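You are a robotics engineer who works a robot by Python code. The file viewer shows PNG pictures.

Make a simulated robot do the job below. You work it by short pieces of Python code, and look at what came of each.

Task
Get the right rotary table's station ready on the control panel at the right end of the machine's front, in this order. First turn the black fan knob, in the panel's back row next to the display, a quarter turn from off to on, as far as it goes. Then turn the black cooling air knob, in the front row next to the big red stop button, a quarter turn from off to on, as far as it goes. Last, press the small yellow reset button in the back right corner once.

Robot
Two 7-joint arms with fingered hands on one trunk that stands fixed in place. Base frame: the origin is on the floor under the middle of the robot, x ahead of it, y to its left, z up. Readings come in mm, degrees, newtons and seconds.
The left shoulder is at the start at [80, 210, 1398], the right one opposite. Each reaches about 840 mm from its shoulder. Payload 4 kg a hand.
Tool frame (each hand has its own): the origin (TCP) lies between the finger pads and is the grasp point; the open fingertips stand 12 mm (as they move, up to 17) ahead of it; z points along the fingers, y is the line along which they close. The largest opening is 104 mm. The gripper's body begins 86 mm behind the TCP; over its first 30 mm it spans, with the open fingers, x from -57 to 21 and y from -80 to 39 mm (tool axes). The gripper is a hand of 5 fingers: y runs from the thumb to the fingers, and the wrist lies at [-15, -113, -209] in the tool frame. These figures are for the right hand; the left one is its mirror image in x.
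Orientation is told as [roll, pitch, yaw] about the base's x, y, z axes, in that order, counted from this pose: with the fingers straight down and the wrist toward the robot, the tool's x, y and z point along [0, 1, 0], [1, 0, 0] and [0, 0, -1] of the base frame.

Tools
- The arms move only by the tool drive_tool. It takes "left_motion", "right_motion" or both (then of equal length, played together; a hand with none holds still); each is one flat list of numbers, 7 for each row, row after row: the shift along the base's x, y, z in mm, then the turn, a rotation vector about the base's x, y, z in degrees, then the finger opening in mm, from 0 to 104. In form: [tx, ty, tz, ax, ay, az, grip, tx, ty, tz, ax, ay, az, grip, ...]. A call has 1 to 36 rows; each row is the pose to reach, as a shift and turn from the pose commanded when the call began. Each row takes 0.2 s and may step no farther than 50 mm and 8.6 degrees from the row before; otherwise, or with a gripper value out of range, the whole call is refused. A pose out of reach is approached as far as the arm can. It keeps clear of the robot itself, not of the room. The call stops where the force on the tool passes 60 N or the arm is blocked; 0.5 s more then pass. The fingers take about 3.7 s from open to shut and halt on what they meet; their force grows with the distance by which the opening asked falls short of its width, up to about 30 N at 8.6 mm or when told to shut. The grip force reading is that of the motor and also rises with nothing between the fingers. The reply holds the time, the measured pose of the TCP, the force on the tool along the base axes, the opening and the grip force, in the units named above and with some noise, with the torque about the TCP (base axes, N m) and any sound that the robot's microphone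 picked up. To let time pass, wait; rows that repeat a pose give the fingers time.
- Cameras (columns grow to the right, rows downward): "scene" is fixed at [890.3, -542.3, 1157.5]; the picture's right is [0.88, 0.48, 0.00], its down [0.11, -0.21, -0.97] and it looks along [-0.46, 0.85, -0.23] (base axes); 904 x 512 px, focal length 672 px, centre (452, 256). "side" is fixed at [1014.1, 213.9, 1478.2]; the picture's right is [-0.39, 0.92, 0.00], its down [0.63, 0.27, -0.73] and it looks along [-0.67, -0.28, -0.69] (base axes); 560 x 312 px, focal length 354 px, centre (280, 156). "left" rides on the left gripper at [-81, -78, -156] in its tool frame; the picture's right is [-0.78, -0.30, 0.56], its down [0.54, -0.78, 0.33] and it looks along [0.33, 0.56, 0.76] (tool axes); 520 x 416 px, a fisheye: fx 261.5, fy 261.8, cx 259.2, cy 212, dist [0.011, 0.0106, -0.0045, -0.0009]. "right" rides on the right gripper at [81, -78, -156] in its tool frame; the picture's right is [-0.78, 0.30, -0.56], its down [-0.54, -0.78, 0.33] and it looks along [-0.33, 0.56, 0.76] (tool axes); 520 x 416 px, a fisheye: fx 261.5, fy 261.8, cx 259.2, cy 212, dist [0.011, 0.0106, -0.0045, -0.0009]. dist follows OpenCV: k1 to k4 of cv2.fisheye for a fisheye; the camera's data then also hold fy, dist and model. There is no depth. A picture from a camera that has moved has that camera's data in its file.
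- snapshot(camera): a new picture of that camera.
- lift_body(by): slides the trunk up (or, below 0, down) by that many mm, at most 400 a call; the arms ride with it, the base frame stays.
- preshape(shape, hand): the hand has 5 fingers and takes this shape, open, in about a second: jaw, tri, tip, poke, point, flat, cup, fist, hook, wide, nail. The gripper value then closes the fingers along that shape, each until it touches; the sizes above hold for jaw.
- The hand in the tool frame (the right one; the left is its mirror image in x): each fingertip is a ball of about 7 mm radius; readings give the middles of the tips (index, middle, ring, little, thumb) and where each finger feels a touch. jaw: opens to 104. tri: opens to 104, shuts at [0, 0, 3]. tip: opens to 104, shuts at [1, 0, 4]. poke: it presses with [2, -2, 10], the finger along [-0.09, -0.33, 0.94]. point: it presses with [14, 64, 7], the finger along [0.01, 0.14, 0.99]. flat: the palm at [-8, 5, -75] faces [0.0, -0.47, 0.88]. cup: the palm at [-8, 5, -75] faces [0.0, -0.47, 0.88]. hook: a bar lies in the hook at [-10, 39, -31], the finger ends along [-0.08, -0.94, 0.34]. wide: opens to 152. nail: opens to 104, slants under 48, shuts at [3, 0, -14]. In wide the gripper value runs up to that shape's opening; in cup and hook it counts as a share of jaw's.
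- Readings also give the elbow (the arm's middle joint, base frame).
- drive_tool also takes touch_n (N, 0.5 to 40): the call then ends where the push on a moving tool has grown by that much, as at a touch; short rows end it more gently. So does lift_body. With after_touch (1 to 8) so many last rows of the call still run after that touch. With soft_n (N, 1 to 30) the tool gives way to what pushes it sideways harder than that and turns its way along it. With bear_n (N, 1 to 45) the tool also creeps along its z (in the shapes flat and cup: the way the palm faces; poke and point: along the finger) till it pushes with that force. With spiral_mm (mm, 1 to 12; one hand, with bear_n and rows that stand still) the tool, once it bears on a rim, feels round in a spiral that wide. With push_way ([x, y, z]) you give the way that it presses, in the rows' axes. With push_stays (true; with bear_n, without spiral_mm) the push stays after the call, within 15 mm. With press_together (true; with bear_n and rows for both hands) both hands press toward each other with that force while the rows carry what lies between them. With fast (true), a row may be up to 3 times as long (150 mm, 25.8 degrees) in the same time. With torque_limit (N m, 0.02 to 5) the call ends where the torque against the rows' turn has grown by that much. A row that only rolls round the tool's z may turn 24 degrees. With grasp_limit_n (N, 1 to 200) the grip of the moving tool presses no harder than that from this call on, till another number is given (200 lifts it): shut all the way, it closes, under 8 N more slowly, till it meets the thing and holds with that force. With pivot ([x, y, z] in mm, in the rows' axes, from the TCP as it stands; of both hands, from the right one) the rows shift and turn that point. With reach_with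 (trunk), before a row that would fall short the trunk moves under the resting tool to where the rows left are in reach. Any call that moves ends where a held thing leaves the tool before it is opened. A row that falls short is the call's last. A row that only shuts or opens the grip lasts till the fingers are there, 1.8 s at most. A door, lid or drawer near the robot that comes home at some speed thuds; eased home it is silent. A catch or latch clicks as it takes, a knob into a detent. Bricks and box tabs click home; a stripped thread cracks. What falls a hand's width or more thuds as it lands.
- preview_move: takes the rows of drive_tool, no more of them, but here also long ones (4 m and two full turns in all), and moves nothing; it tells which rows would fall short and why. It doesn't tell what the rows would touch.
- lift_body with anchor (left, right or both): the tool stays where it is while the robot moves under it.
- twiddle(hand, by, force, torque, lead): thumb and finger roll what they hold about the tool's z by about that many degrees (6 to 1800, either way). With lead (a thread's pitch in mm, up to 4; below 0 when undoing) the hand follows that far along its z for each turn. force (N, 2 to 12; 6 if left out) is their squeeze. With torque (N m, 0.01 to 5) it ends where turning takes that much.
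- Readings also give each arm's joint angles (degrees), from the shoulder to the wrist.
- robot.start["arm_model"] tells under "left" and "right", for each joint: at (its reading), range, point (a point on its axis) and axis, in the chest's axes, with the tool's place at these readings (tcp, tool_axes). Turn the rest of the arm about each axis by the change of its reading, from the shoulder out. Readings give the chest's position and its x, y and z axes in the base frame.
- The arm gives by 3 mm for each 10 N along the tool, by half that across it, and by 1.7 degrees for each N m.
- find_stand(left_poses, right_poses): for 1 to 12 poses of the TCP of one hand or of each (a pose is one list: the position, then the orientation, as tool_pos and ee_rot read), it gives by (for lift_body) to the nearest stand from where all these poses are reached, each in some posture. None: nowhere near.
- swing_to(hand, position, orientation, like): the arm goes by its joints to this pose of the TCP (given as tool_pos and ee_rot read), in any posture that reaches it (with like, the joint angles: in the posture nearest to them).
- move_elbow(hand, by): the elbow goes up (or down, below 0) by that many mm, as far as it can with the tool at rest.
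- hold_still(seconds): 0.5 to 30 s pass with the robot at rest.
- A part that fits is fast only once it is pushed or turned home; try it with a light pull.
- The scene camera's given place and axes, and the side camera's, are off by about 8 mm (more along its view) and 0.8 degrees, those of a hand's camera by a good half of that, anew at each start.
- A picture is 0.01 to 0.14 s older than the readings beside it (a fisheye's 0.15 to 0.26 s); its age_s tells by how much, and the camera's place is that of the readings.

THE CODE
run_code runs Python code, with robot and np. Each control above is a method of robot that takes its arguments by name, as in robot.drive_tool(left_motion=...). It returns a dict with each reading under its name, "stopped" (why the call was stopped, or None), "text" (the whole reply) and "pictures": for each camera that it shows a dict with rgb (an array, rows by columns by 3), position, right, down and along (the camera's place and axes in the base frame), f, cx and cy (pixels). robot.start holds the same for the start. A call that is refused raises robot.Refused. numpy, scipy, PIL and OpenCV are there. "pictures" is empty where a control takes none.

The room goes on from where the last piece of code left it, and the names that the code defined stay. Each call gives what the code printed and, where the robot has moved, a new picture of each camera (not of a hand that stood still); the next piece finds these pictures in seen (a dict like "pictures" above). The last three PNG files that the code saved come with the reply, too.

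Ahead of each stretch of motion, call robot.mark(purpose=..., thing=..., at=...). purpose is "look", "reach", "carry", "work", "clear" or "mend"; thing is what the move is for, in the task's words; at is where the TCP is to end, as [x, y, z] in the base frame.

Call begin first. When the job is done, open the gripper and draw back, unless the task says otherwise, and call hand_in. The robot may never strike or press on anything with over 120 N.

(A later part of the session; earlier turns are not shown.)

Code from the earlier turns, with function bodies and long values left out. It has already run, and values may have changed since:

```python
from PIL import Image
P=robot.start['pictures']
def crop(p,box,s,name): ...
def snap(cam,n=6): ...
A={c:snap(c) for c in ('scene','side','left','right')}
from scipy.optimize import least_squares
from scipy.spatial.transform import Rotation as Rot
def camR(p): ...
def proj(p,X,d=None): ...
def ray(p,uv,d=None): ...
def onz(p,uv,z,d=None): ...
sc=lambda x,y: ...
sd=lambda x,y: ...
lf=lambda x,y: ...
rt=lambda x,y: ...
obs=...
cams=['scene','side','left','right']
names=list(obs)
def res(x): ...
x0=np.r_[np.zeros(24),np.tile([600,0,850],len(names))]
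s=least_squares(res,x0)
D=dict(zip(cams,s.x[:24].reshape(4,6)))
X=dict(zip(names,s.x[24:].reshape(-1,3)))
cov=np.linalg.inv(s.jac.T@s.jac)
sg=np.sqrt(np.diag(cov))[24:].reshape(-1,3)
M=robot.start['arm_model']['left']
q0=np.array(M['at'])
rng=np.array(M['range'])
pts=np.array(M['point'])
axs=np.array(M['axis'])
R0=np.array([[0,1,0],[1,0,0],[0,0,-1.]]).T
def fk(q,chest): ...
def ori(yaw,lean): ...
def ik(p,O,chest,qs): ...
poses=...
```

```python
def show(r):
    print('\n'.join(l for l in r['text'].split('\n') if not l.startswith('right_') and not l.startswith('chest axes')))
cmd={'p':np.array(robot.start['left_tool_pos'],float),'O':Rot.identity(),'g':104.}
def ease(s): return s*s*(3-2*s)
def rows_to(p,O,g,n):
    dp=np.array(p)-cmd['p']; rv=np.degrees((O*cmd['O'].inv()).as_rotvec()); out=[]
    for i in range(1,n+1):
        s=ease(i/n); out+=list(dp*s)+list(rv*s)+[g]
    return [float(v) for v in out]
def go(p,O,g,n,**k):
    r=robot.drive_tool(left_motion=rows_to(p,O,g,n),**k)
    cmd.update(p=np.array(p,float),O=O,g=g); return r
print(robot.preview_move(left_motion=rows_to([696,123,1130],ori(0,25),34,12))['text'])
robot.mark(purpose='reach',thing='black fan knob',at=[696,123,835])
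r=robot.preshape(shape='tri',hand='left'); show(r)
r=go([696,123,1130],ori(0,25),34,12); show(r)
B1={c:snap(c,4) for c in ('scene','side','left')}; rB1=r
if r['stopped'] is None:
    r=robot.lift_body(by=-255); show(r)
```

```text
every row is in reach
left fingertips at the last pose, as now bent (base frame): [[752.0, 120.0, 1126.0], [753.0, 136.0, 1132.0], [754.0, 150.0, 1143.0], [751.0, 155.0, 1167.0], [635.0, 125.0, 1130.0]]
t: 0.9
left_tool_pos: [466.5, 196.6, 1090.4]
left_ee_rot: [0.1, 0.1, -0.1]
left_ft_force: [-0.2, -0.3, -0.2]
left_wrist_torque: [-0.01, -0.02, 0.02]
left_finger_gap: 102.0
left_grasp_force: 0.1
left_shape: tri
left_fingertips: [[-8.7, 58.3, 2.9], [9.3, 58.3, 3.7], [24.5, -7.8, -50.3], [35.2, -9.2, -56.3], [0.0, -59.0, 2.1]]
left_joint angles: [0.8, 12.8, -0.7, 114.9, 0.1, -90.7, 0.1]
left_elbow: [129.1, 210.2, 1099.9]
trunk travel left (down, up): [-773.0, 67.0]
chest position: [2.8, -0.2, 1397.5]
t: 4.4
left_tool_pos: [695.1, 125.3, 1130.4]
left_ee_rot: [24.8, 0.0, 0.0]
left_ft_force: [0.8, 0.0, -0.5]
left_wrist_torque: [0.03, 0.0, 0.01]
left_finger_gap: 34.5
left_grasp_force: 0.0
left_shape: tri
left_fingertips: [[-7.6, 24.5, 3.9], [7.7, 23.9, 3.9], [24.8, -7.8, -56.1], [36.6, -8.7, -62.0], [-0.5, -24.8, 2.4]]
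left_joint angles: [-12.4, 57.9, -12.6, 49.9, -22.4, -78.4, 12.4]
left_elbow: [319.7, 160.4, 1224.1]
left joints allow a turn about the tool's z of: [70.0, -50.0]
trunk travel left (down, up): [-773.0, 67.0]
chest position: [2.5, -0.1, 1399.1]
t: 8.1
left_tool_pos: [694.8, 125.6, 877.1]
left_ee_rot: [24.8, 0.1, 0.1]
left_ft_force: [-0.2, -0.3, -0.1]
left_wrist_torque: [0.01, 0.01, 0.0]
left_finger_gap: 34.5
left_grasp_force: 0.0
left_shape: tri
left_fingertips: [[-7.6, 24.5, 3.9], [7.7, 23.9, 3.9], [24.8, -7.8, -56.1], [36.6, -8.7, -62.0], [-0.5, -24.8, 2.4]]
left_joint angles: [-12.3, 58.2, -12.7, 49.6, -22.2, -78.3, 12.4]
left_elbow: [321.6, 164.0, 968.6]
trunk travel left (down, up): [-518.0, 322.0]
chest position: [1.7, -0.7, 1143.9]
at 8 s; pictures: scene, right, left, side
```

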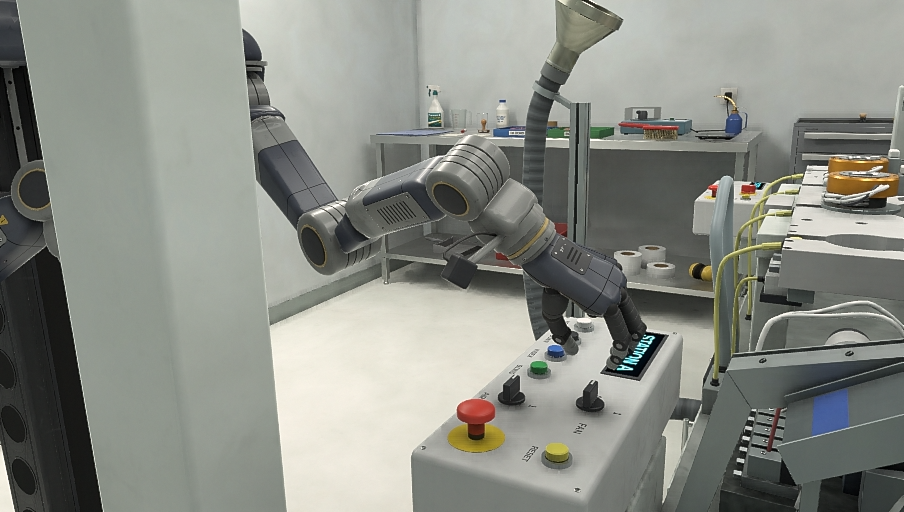

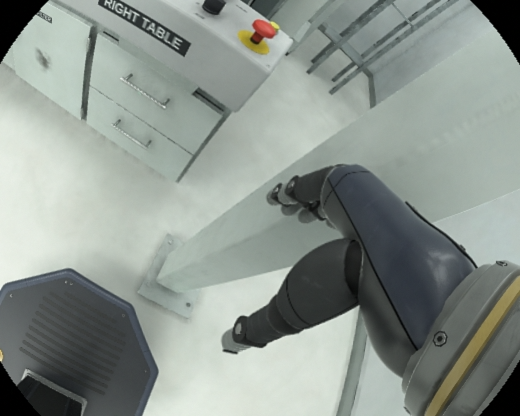

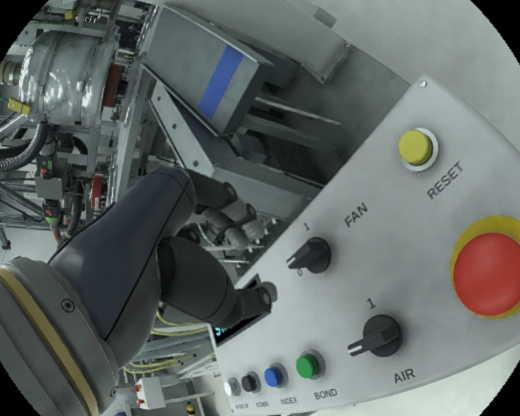

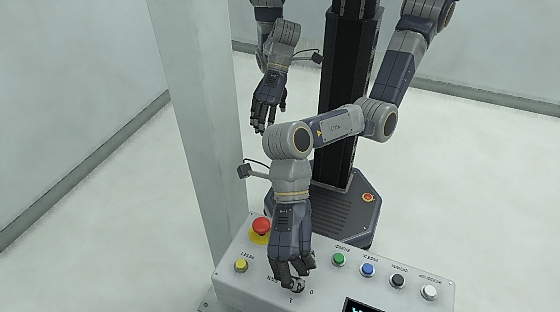

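```python
cmd['p']=cmd['p']+[0,0,-255]
rB=r
B={c:snap(c,6) for c in ('scene','side','left','right')}
from PIL import ImageDraw
def tips(r):
    R=Rot.from_euler('xyz',r['left_ee_rot'],degrees=True).as_matrix()@R0
    return np.array(r['left_fingertips'])@R.T+np.array(r['left_tool_pos'])
def over(p,box,s,name,pts=(),d=None,balls=()):
    im=Image.fromarray(p['rgb']).crop(box); im=im.resize((im.width*s,im.height*s),Image.LANCZOS)
    im=im.point(lambda v:int(255*(v/255)**0.7))
    dr=ImageDraw.Draw(im)
    for q in pts:
        u=(proj(p,np.array(q,float),d)-box[:2])*s
        dr.line([u[0]-5,u[1],u[0]+5,u[1]],fill='magenta'); dr.line([u[0],u[1]-5,u[0],u[1]+5],fill='magenta')
    for q in balls:
        v=q-p['position']; v/=np.linalg.norm(v); a=np.cross(v,[0,0,1]); a/=np.linalg.norm(a); b=np.cross(v,a)
        c=[tuple((proj(p,q+7*(a*np.cos(t)+b*np.sin(t)),d)-box[:2])*s) for t in np.linspace(0,6.2832,30)]
        dr.line(c,fill='yellow')
    im.save(name)
T=tips(rB); print(T)
over(B['scene'],(530,310,660,425),8,'a.png',X.values(),D['scene'],T[[0,1,4]])
over(B['left'],(190,60,520,416),3,'b.png',X.values(),D['left'],T[[0,1,4]])
over(B['side'],(260,240,330,312),12,'c.png',X.values(),D['side'],T[[0,1,4]])
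```

```text
[[719.3 120.4 870.3]
 [718.7 134.3 876.7]
 [687.1 124.6 938.4]
 [686.2 132.8 948.7]
 [670.  126.1 874.8]]
at 8 s; pictures: a.png, b.png, c.png
```

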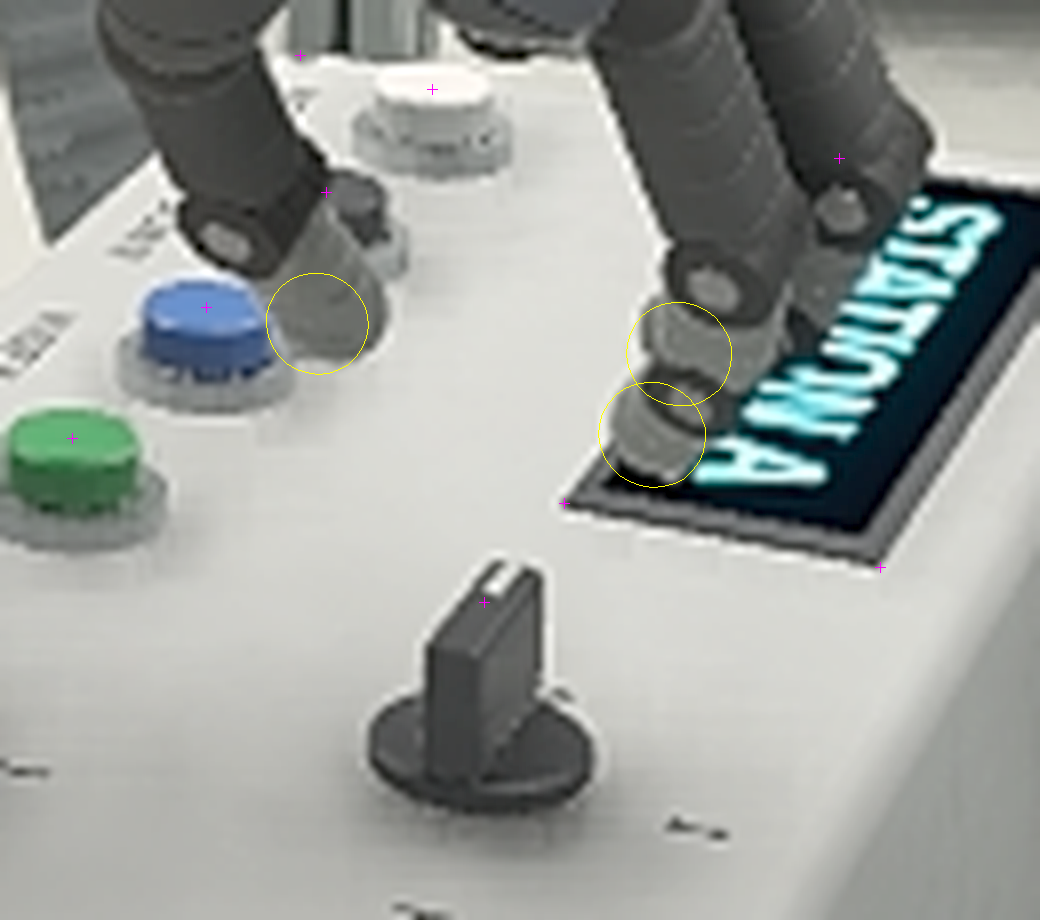

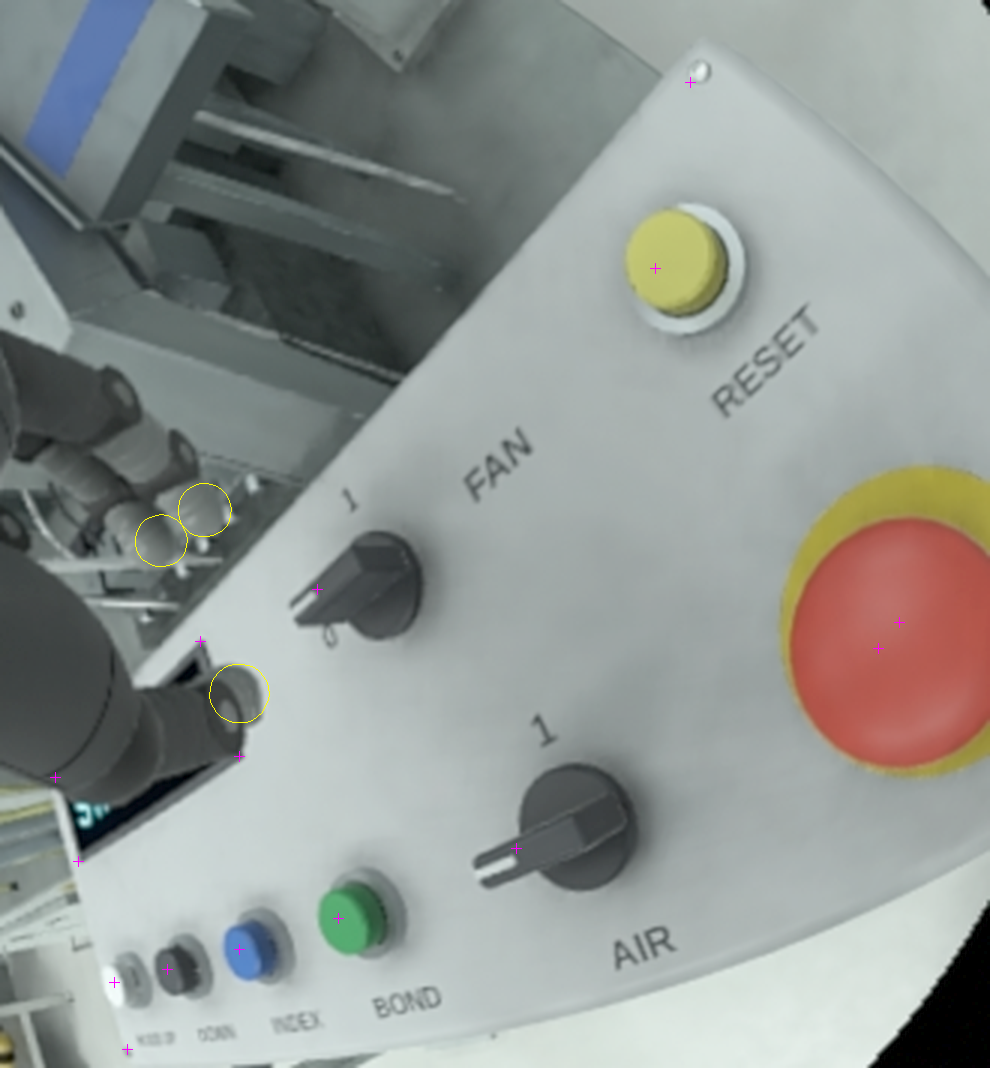

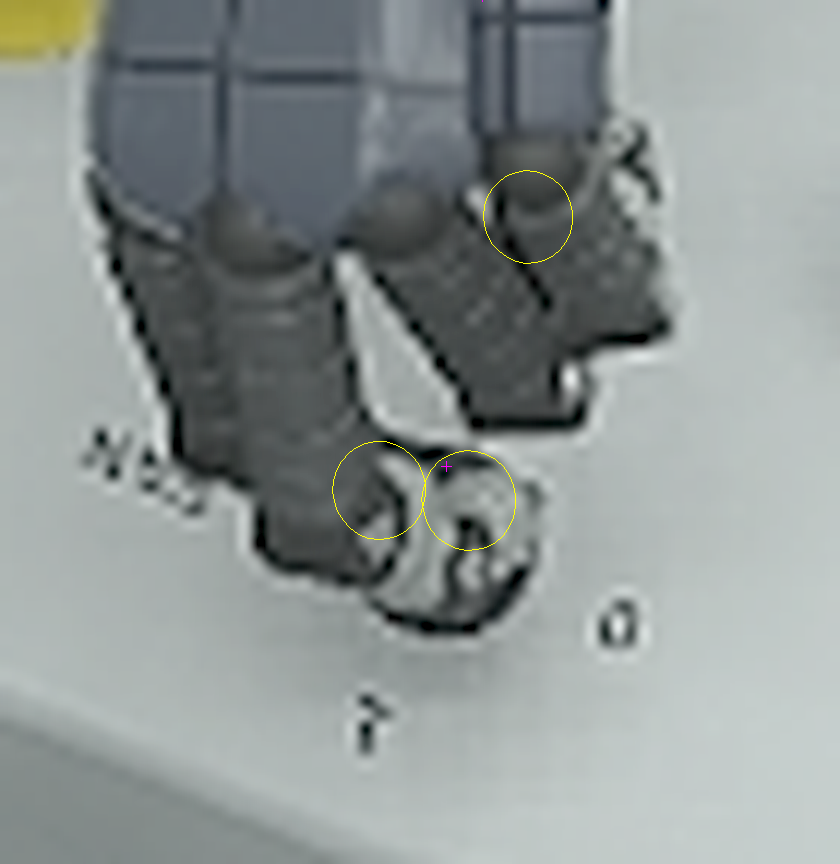

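```python
print(robot.snapshot(camera='left')['text'])
for i in range(4): print(robot.snapshot(camera='left')['pictures']['left']['position'])
print(A['left']['position'],P['left']['position'])
over(B1['left'],(250,190,520,416),4,'a.png',X.values(),D['left'])
over(B['left'],(275,220,415,370),7,'b.png')
```

```text
taken
[617.8 -14.1 983.7]
[617.8 -14.1 983.7]
[617.8 -14.1 983.7]
[617.8 -14.1 983.7]
[ 390.2  114.  1245.9] [ 390.2  114.  1245.9]
at 8 s; pictures: a.png, b.png
```

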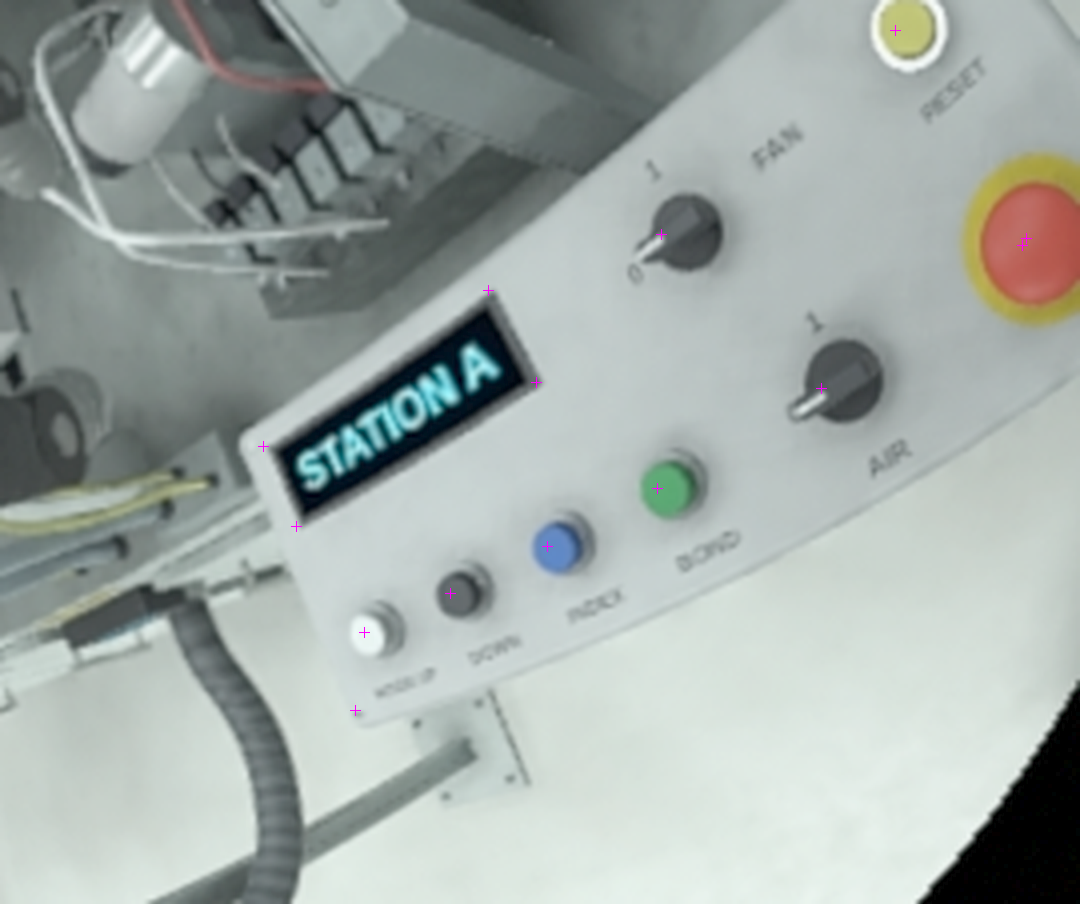

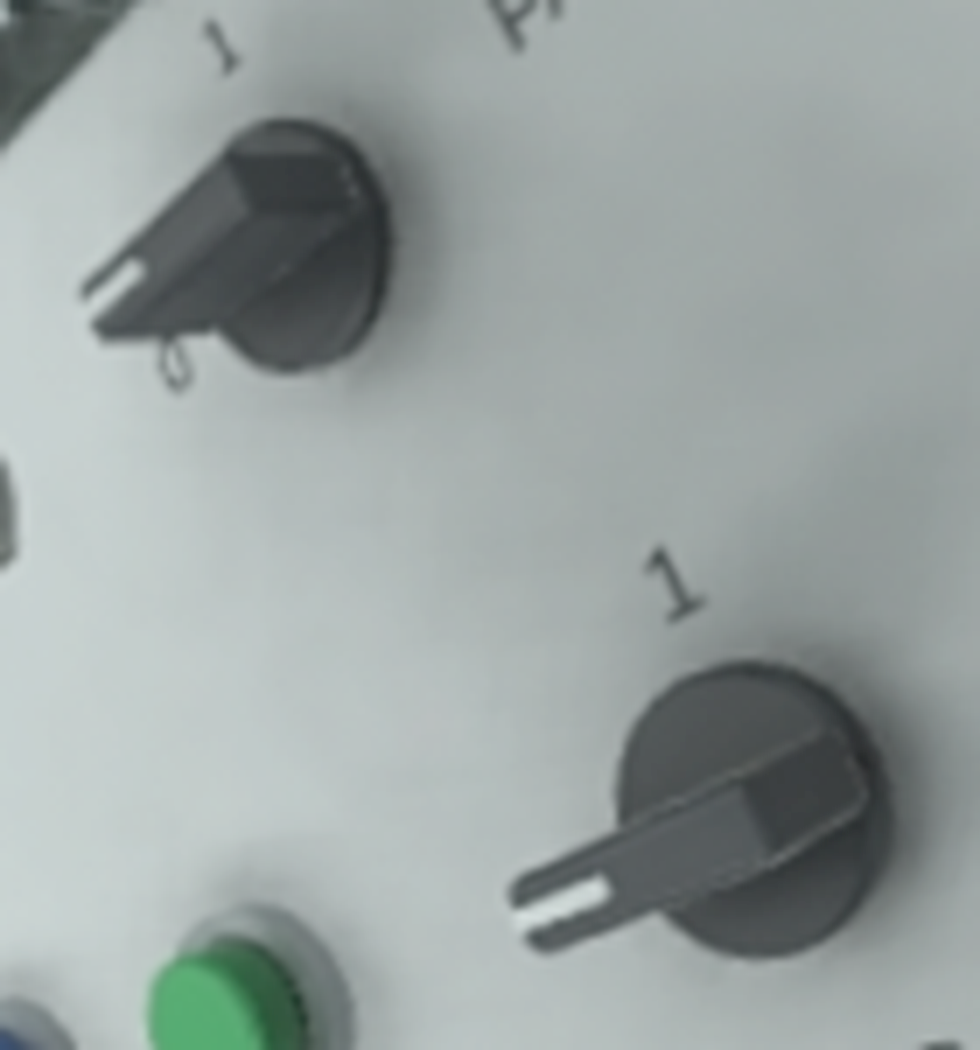

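```python
V=dict(A); V['l1']=B1['left']; V['l2']=B['left']
camof=dict(scene=0,side=1,left=2,right=3,l1=2,l2=2)
l1=lambda x,y:(250+x/4,190+y/4)
l2=lambda x,y:(190+x/3,60+y/3)
l2z=lambda x,y:(275+x/7,220+y/7)
for n,uv in dict(yellow=(904,27),green=(667,489),blue=(556,548),black=(457,595),white=(369,635),red=(1036,244),d1=(543,382),d2=(492,288),d3=(301,529),fan=(667,235),air=(830,389)).items(): obs[n]['l1']=l1(*uv)
for n,uv in dict(yellow=(668,259),green=(345,919),blue=(243,951),black=(171,971),white=(115,986),s1=(701,71),d2=(204,640)).items(): obs[n]['l2']=l2(*uv)
def ctr(p,uvs,z,d):
    return tuple(proj(p,np.mean([onz(p,u,z,d) for u in uvs],0),d))
fc=[l2z(*u) for u in [(224,153),(249,209),(101,340),(79,293)]]
ac=[l2z(*u) for u in [(739,781),(768,862),(539,955),(506,889)]]
obs['fan']['l2']=ctr(V['l2'],fc,838,D['left']); obs['air']['l2']=ctr(V['l2'],ac,838,D['left'])
s9=lambda x,y:(490+x/9,365+y/9)
obs['fan']['scene']=ctr(A['scene'],[s9(*u) for u in [(838,228),(898,238),(973,144),(915,134)]],838,D['scene'])
obs['air']['scene']=ctr(A['scene'],[s9(*u) for u in [(118,178),(176,187),(270,95),(215,86)]],838,D['scene'])
s8=lambda x,y:(530+x/8,310+y/8)
tipobs=[('scene',T[4],s8(332,310),1.0),('scene',T[0],s8(657,430),1.0),('l2',T[0],l2(201,510),1.5),('l2',T[1],l2(158,538),1.5),('l2',T[4],l2(235,695),1.5)]
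mov=['left','right','l1','l2']
def res(x):
    Dd=x[:24].reshape(4,6); E=x[24:48].reshape(4,6); Xx=x[48:].reshape(-1,3); r=[]
    dv={v:Dd[camof[v]]+(E[mov.index(v)] if v in mov else 0) for v in V}
    for i,n in enumerate(names):
        for c,uv in obs[n].items():
            r+=list((proj(V[c],Xx[i],dv[c])-uv)/(0.4 if n not in('red','d3','d4') else .9))
    for c,q,uv,sg in tipobs: r+=list((proj(V[c],q,dv[c])-uv)/sg)
    for j in range(4):
        r+=list(Dd[j]/(np.array([5,5,8,.5,.5,.5])*(1 if j<2 else .55)))
        r+=list(E[j]/np.array([.7,.7,.7,.08,.08,.08]))
    return np.array(r)
x0=np.r_[np.zeros(48),np.array([X[n] for n in names]).ravel()]
s=least_squares(res,x0)
D=dict(zip(cams,s.x[:24].reshape(4,6))); X=dict(zip(names,s.x[48:].reshape(-1,3)))
cov=np.linalg.inv(s.jac.T@s.jac); sg=np.sqrt(np.diag(cov))[48:].reshape(-1,3)
for n,g in zip(names,sg): print(n,X[n],g)
print(D,s.x[24:48].reshape(4,6),s.cost,len(s.fun))
for c,q,uv,_ in tipobs: print(proj(V[c],q,D[cams[camof[c]]])-uv)
print([onz(V['l2'],u,X['fan'][2],D['left']) for u in fc]); print([onz(V['l2'],u,X['air'][2],D['left']) for u in ac])
for z in (815,817,819,821): print(z,(proj(A['scene'],np.r_[X['fan'][:2],z],D['scene'])-(490,365))*9)
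```

```text
yellow [701.    3.  823.4] [0.7 1.1 0.9]
green [611.4 181.7 822.1] [0.7 1.1 0.9]
blue [611.3 241.7 822.3] [0.7 1.2 1. ]
black [611.1 301.7 822. ] [0.8 1.3 1. ]
white [610.6 361.6 822.4] [0.9 1.4 1.1]
red [610.8   7.4 843.1] [1.  1.3 1.3]
ydisc [611.8   7.3 809.4] [0.8 1.1 1. ]
s1 [734.4 -35.5 811. ] [0.8 1.2 1. ]
s2 [573.4 -35.7 809.2] [0.9 1.2 1.1]
s3 [572.4 399.4 810.4] [1.1 1.5 1.5]
d1 [679.6 216.9 811.7] [0.7 1.2 0.9]
d2 [728.8 217.1 811.5] [0.7 1.2 0.9]
d3 [679.5 387.4 811.9] [1.3 2.2 1.8]
d4 [728.5 385.  813.7] [1.4 2.4 1.8]
fan [695.7 122.  838.2] [0.6 1.  0.8]
air [611.1  97.2 837.4] [0.7 1.1 0.9]
{'scene': array([ -1.3,  -4.6, -11.1,  -0.9,  -0.4,   0.4]), 'side': array([ 1.4,  1.2,  7.1, -0.2,  0.3, -0.1]), 'left': array([2.1, 0.7, 0.2, 0.1, 0.3, 0. ]), 'right': array([-1.9, -0.3,  4.2, -0.1, -0.3,  0.3])} [[ 0.5 -0.1 -0.7  0.   0.1 -0. ]
 [-0.1 -0.   0.1 -0.  -0.   0. ]
 [-0.1  0.   0.5  0.  -0.   0. ]
 [-0.3  0.1  0.2 -0.  -0.  -0. ]] 33.219139831494175 216
[-0.7  0.5]
[ 0.6 -0.7]
[-0.5 -0. ]
[-0.9  1. ]
[-0.2  0.2]
[array([699.2, 106.3, 838.2]), array([691.9, 106.4, 838.2]), array([692. , 135.9, 838.2]), array([698.9, 136.4, 838.2])]
[array([614.8,  81.8, 837.4]), array([606.8,  82.5, 837.4]), array([607. , 111.3, 837.4]), array([614.6, 111.9, 837.4])]
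815 [897.6 356. ]
817 [898.3 341.3]
819 [899.  326.6]
821 [899.7 311.8]
at 8 s; pictures: none, as the robot has not moved
```

```python
cmd['p']=np.array([694.9,125.5,877.0])
FAN=np.array([695.6,121.6,833.5]); AIR=np.array([611.0,96.9,833.0])
robot.mark(purpose='reach',thing='black fan knob',at=FAN.tolist())
r=go(FAN,ori(0,25),24,6,touch_n=4); show(r)
if r['stopped'] is None:
    r=robot.drive_tool(left_motion=[0,0,0,0,0,0,0]*3,grasp_limit_n=20); show(r)
    print(robot.preview_move(left_motion=rows_to(FAN,ori(-98,25),0,20))['text'])
C={c:snap(c,3) for c in ('scene','left')}
over(C['scene'],(530,330,660,425),8,'a.png')
over(C['left'],(170,180,320,320),6,'b.png')
```

```text
t: 10.3
left_tool_pos: [695.1, 122.0, 831.7]
left_ee_rot: [24.9, 0.1, 0.1]
left_ft_force: [0.1, -0.5, -1.2]
left_wrist_torque: [0.06, -0.01, 0.01]
left_finger_gap: 24.1
left_grasp_force: 0.2
left_shape: tri
left_fingertips: [[-8.4, 19.7, 3.8], [9.1, 18.7, 3.9], [24.9, -7.0, -54.9], [36.5, -7.8, -61.8], [0.4, -19.4, 3.2]]
left_joint angles: [-12.8, 55.4, -13.2, 45.8, -23.4, -73.0, 16.2]
left_elbow: [310.0, 162.2, 960.4]
left joints allow a turn about the tool's z of: [70.0, -40.0]
trunk travel left (down, up): [-518.0, 322.0]
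chest position: [1.9, -0.7, 1143.9]
t: 12.1
left_tool_pos: [695.1, 122.0, 831.4]
left_ee_rot: [24.7, -0.3, -0.1]
left_ft_force: [0.9, 0.6, 2.4]
left_mean force: [0.84, 0.12, 0.82]
left_wrist_torque: [-0.07, -0.16, -0.05]
left_finger_gap: 7.8
left_grasp_force: 20.0
left_shape: tri
left_fingertips: [[-9.5, 15.6, 4.0], [9.0, 8.5, 3.2], [24.7, -7.6, -63.6], [35.9, -7.4, -68.8], [-0.5, -9.3, 1.5]]
left_touch: [[-9.1, 16.1, 10.7], [9.0, 5.2, 2.9], -, -, [0.4, -4.4, 2.1]]
left_joint angles: [-12.7, 55.1, -13.3, 46.3, -23.4, -72.7, 16.3]
left_elbow: [310.3, 162.3, 953.7]
left joints allow a turn about the tool's z of: [70.0, -40.0]
trunk travel left (down, up): [-518.0, 322.0]
chest position: [1.8, -0.7, 1143.9]
every row is in reach
left fingertips at the last pose, as now bent (base frame): [[686.0, 107.0, 825.0], [703.0, 111.0, 834.0], [692.0, 129.0, 900.0], [699.0, 128.0, 910.0], [697.0, 130.0, 831.0]]
at 12 s; pictures: scene, left, side, a.png, b.png
```

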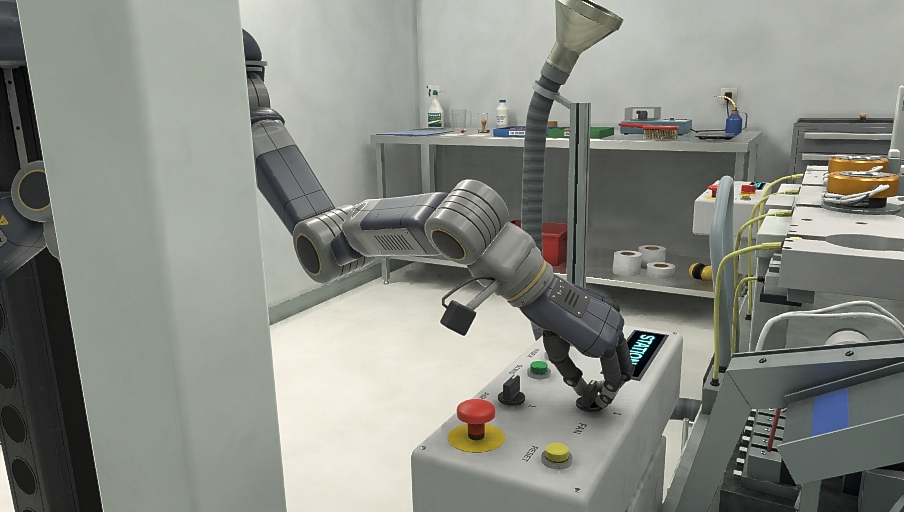

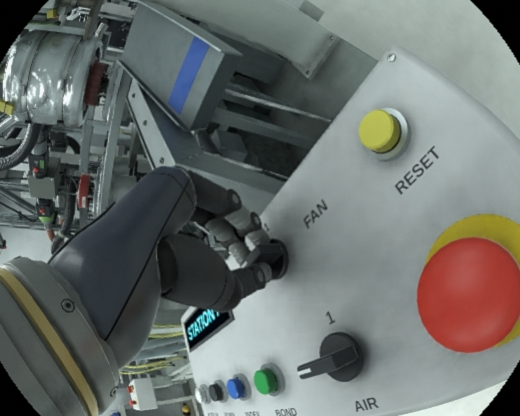

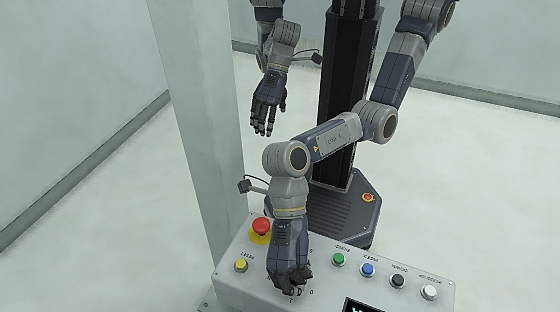

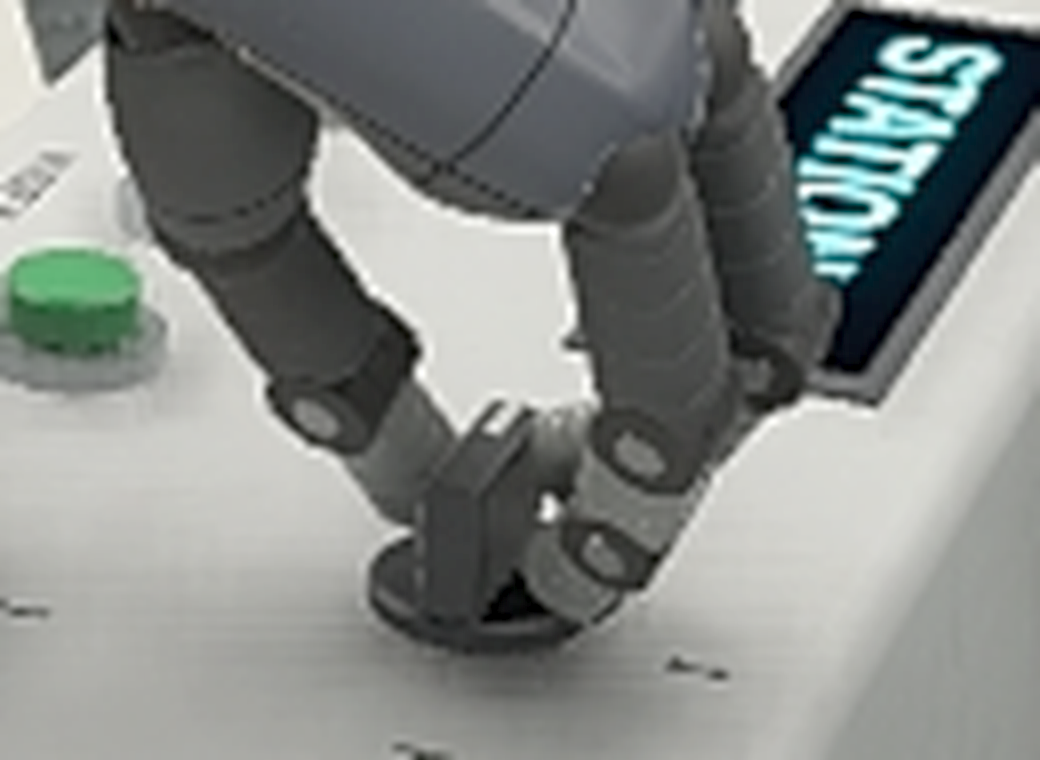

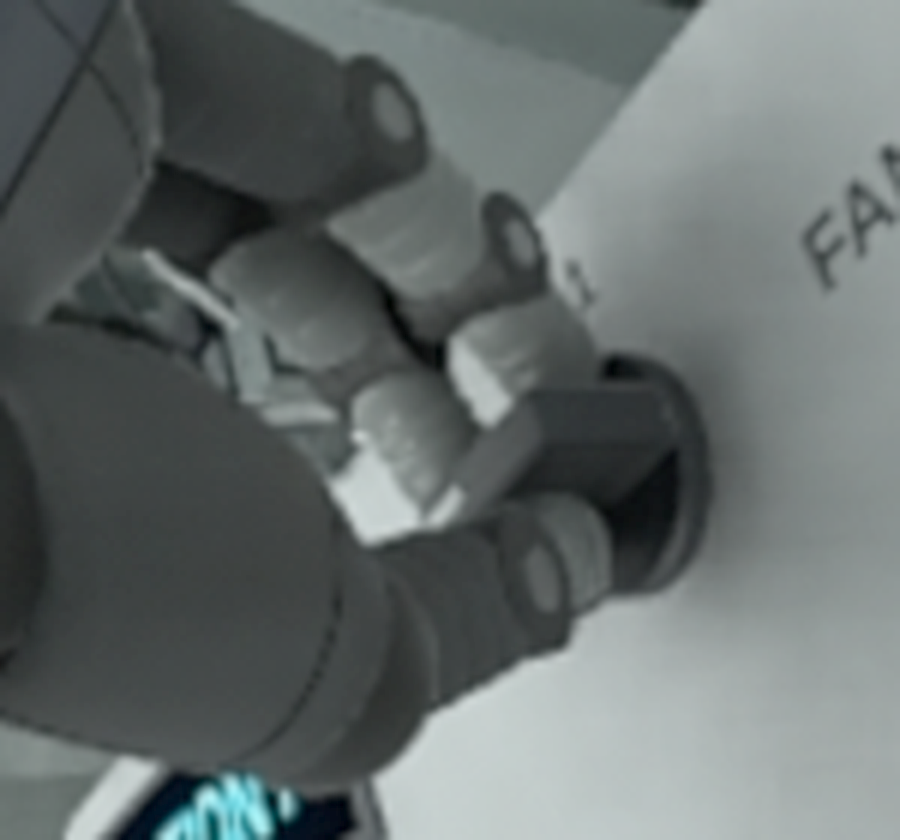

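```python
robot.mark(purpose='mend',thing='black fan knob',at=[695.6,121.6,834.3])
r=robot.drive_tool(left_motion=[0,0,0,0,0,0,14, 0,0,1,0,0,0,14, 0.2,0,2.8,0,0,0,14, 0.2,0,2.8,0,0,0,14, 0.2,0,2.8,0,0,0,0, 0.2,0,2.8,0,0,0,0, 0.2,0,2.8,0,0,0,0]); show(r)
cmd['p']=cmd['p']+[0.2,0,2.8]
C={c:snap(c,3) for c in ('scene','left')}
over(C['scene'],(530,330,660,425),8,'a.png')
over(C['left'],(170,180,320,320),6,'b.png')
```

```text
t: 14.9
left_tool_pos: [694.2, 121.9, 834.5]
left_ee_rot: [24.8, 0.0, 0.0]
left_ft_force: [-1.5, -0.6, 0.6]
left_mean force: [-0.85, -0.14, 0.13]
left_wrist_torque: [0.02, 0.0, -0.03]
left_finger_gap: 5.7
left_grasp_force: 19.6
left_shape: tri
left_fingertips: [[-8.5, 9.2, 3.0], [7.8, 9.4, 3.6], [24.7, -7.6, -63.6], [35.7, -6.2, -67.8], [-0.5, -9.3, 1.5]]
left_touch: [[-7.1, 5.0, 2.7], [8.5, 4.6, 3.1], -, -, [-0.4, -3.5, 2.3]]
left_joint angles: [-12.8, 55.6, -13.2, 45.9, -23.3, -73.2, 16.0]
left_elbow: [315.1, 161.7, 958.4]
left joints allow a turn about the tool's z of: [70.0, -40.0]
trunk travel left (down, up): [-518.0, 322.0]
chest position: [1.6, -0.7, 1143.9]
at 15 s; pictures: scene, side, a.png, b.png
```

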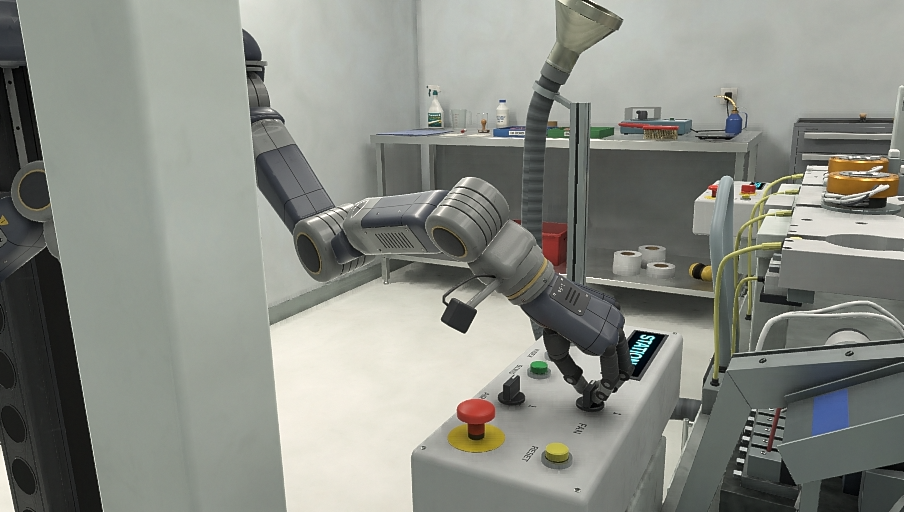

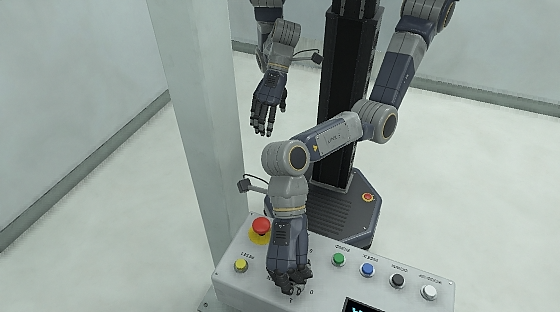

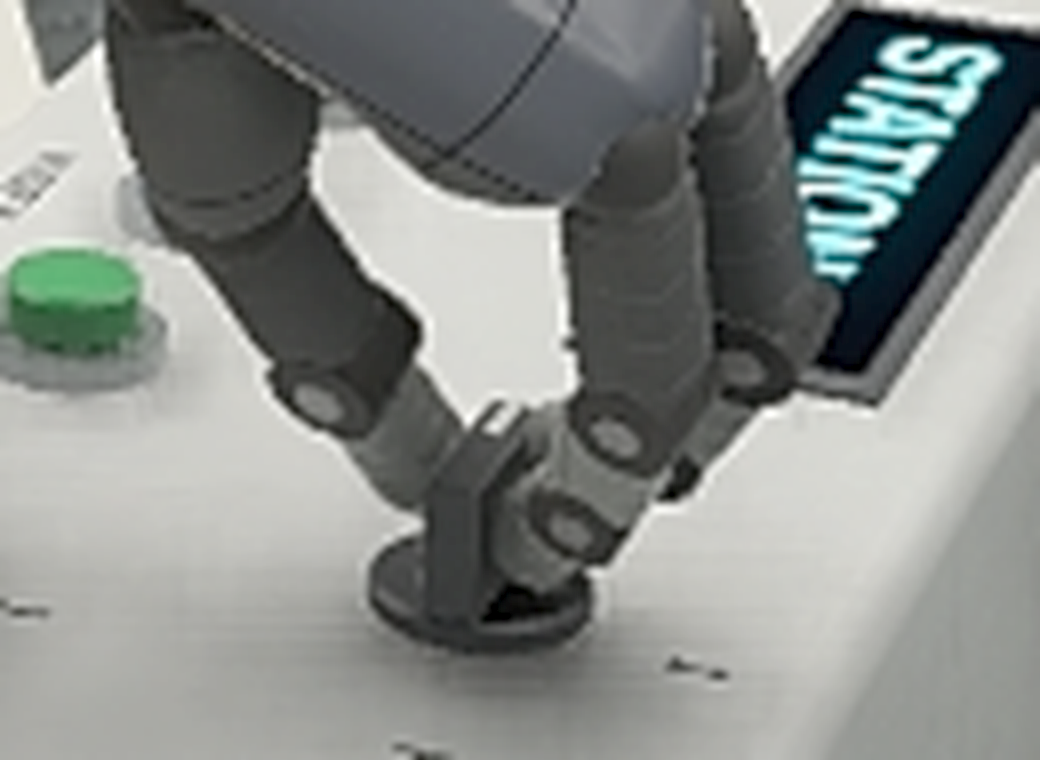

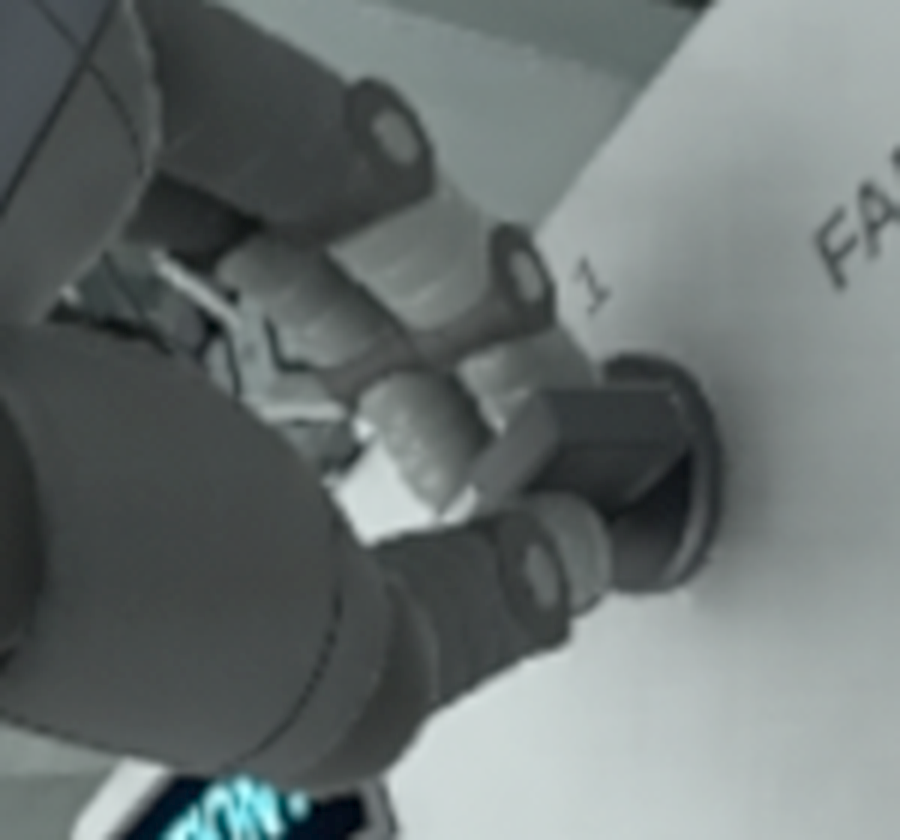

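```python
robot.mark(purpose='work',thing='black fan knob',at=[695.6,121.6,834.3])
r=go(cmd['p'],ori(-96,25),0,20,torque_limit=0.4); show(r)
C={c:snap(c,3) for c in ('scene','left','side')}
over(C['scene'],(530,330,660,425),8,'a.png')
over(C['left'],(170,180,320,320),6,'b.png')
over(C['side'],(260,240,330,312),12,'c.png')
```

```text
t: 19.1
left_tool_pos: [695.5, 120.4, 834.2]
left_ee_rot: [25.1, -0.1, -96.0]
left_ft_force: [3.0, 0.2, 0.4]
left_wrist_torque: [-0.03, 0.05, 0.01]
left_finger_gap: 5.7
left_grasp_force: 19.6
left_shape: tri
left_fingertips: [[-8.2, 11.8, 3.8], [10.4, 8.7, 4.2], [25.4, -3.9, -66.0], [37.0, -4.6, -68.9], [0.4, -8.1, 2.6]]
left_touch: [[-9.3, 5.9, 4.2], [9.9, 4.9, 3.3], -, -, [0.0, -4.7, 2.4]]
left_joint angles: [6.5, 61.8, -10.6, 34.0, 50.1, -78.4, -107.5]
left_elbow: [334.5, 241.8, 986.3]
left joints allow a turn about the tool's z of: [20.0, -210.0]
trunk travel left (down, up): [-518.0, 322.0]
chest position: [3.6, -0.5, 1142.7]
heard: click
at 19 s; pictures: scene, left, side, a.png, b.png, c.png
```

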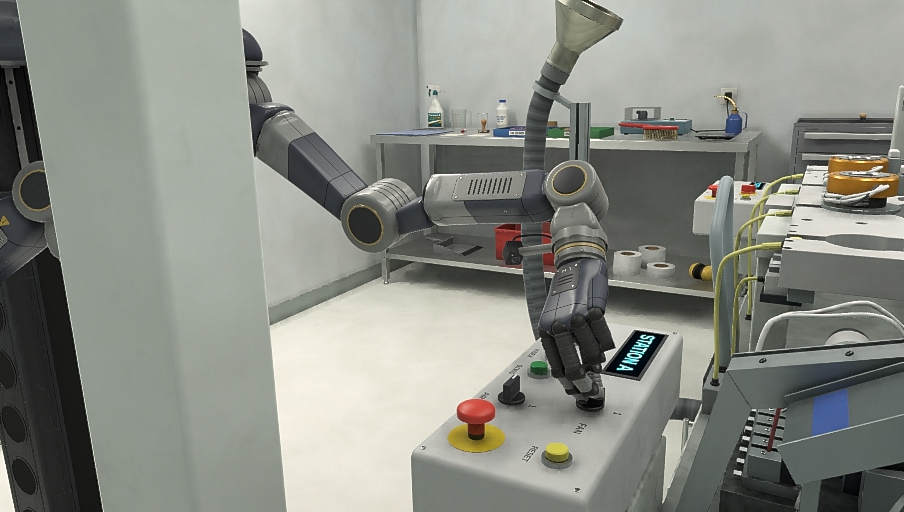

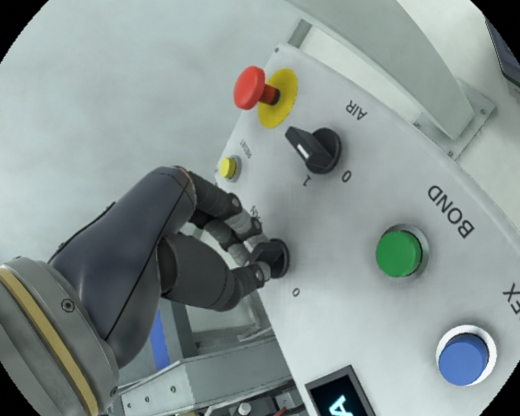

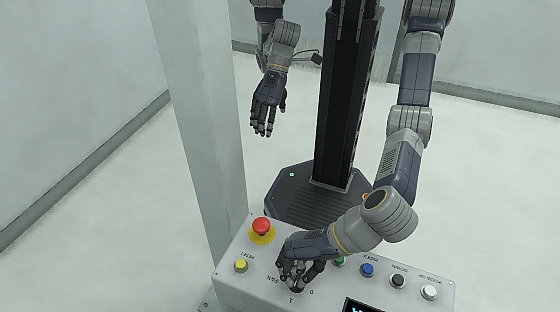

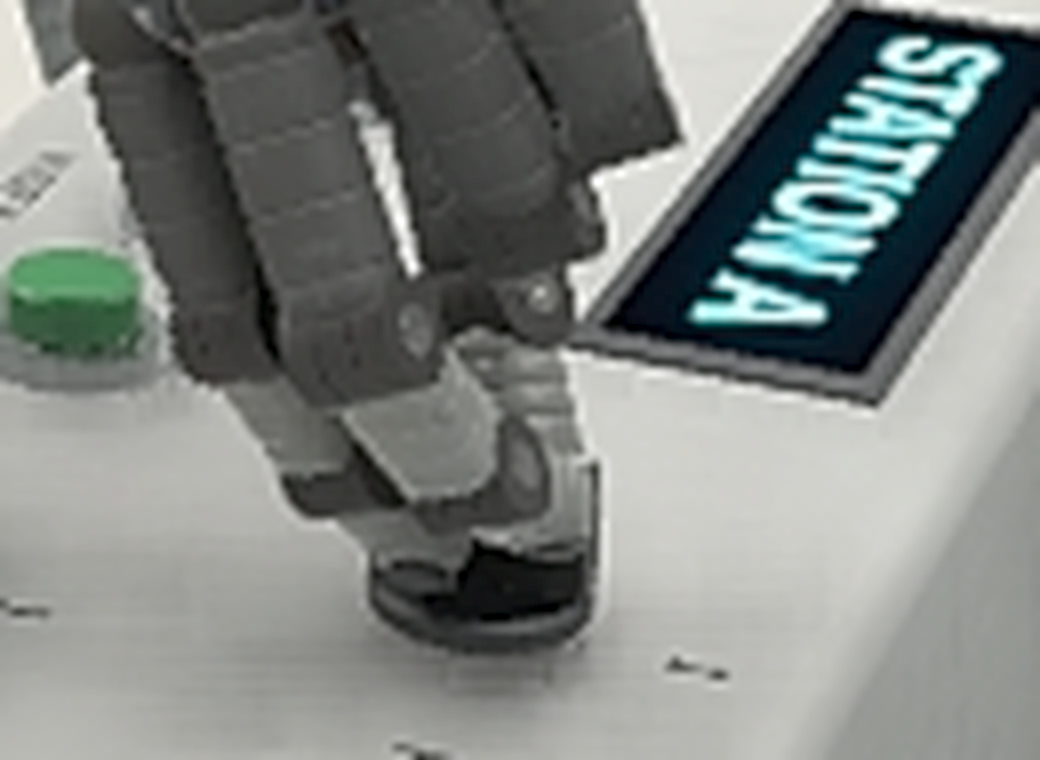

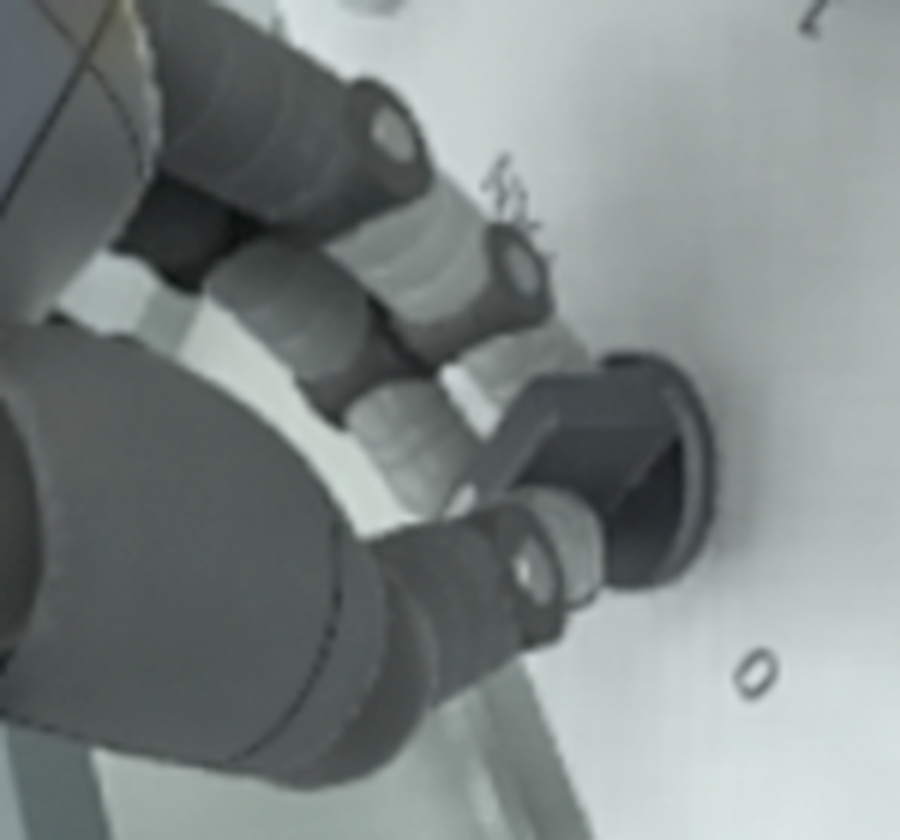

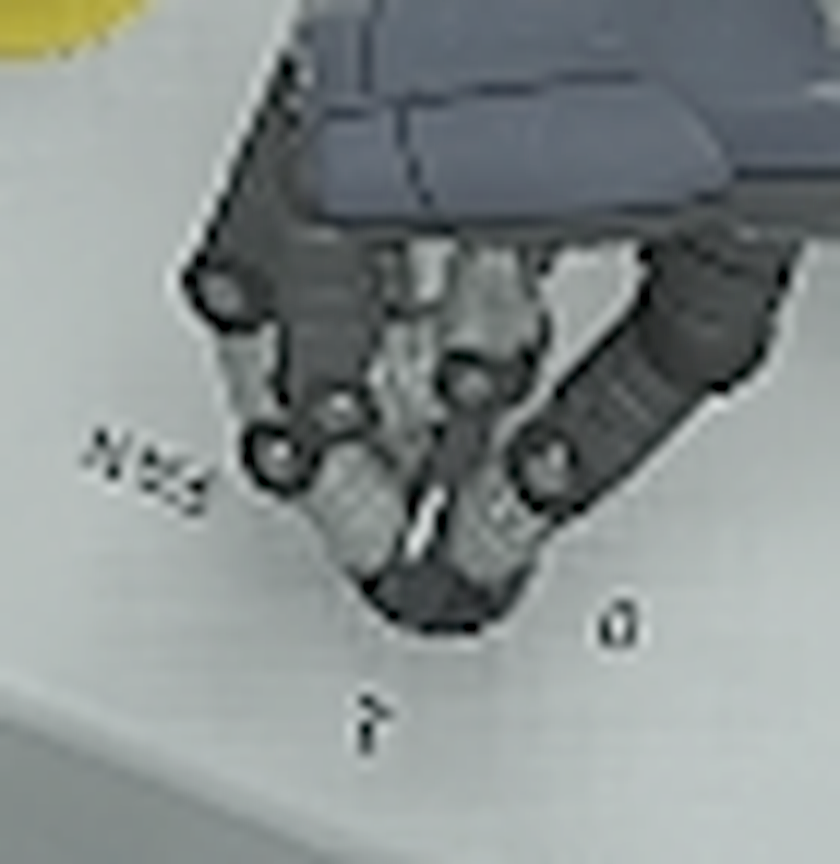

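```python
def blade(p,d,box,s,name,c,angs,ztop):
    im=Image.fromarray(p['rgb']).crop(box); im=im.resize((im.width*s,im.height*s),Image.BICUBIC)
    im=im.point(lambda v:int(255*min(1,v/200)**0.6)); out=Image.new('RGB',(im.width*(len(angs)+1),im.height)); out.paste(im,(0,0))
    for j,a in enumerate(angs):
        m=im.copy(); dr=ImageDraw.Draw(m); R=Rot.from_euler('z',a,degrees=True).as_matrix()
        for z in (ztop,ztop-20):
            q=np.array([[-4,-15,0],[4,-15,0],[4,15,0],[-4,15,0],[-4,-15,0]])@R.T+[c[0],c[1],z]
            dr.line([tuple(u) for u in (proj(p,q,d)-box[:2])*s],fill='magenta')
        out.paste(m,(im.width*(j+1),0))
    out.save(name)
C={c:snap(c,8) for c in ('scene','left','side')}
blade(C['left'],D['left'],(240,230,295,285),9,'a.png',FAN,[-90,-84],838.2)
blade(C['side'],D['side'],(282,268,312,305),14,'b.png',FAN,[-90,-84],838.2)
f6=lambda x,y:(170+x/6,180+y/6)
for a,b,z in [((558,422),(495,505),838),((676,430),(612,515),818)]:
    v=onz(C['left'],f6(*b),z,D['left'])-onz(C['left'],f6(*a),z,D['left']); print(np.degrees(np.arctan2(v[1],v[0])))
```

```text
-1.147377173925682
1.7988661080068786
at 19 s; pictures: a.png, b.png
```

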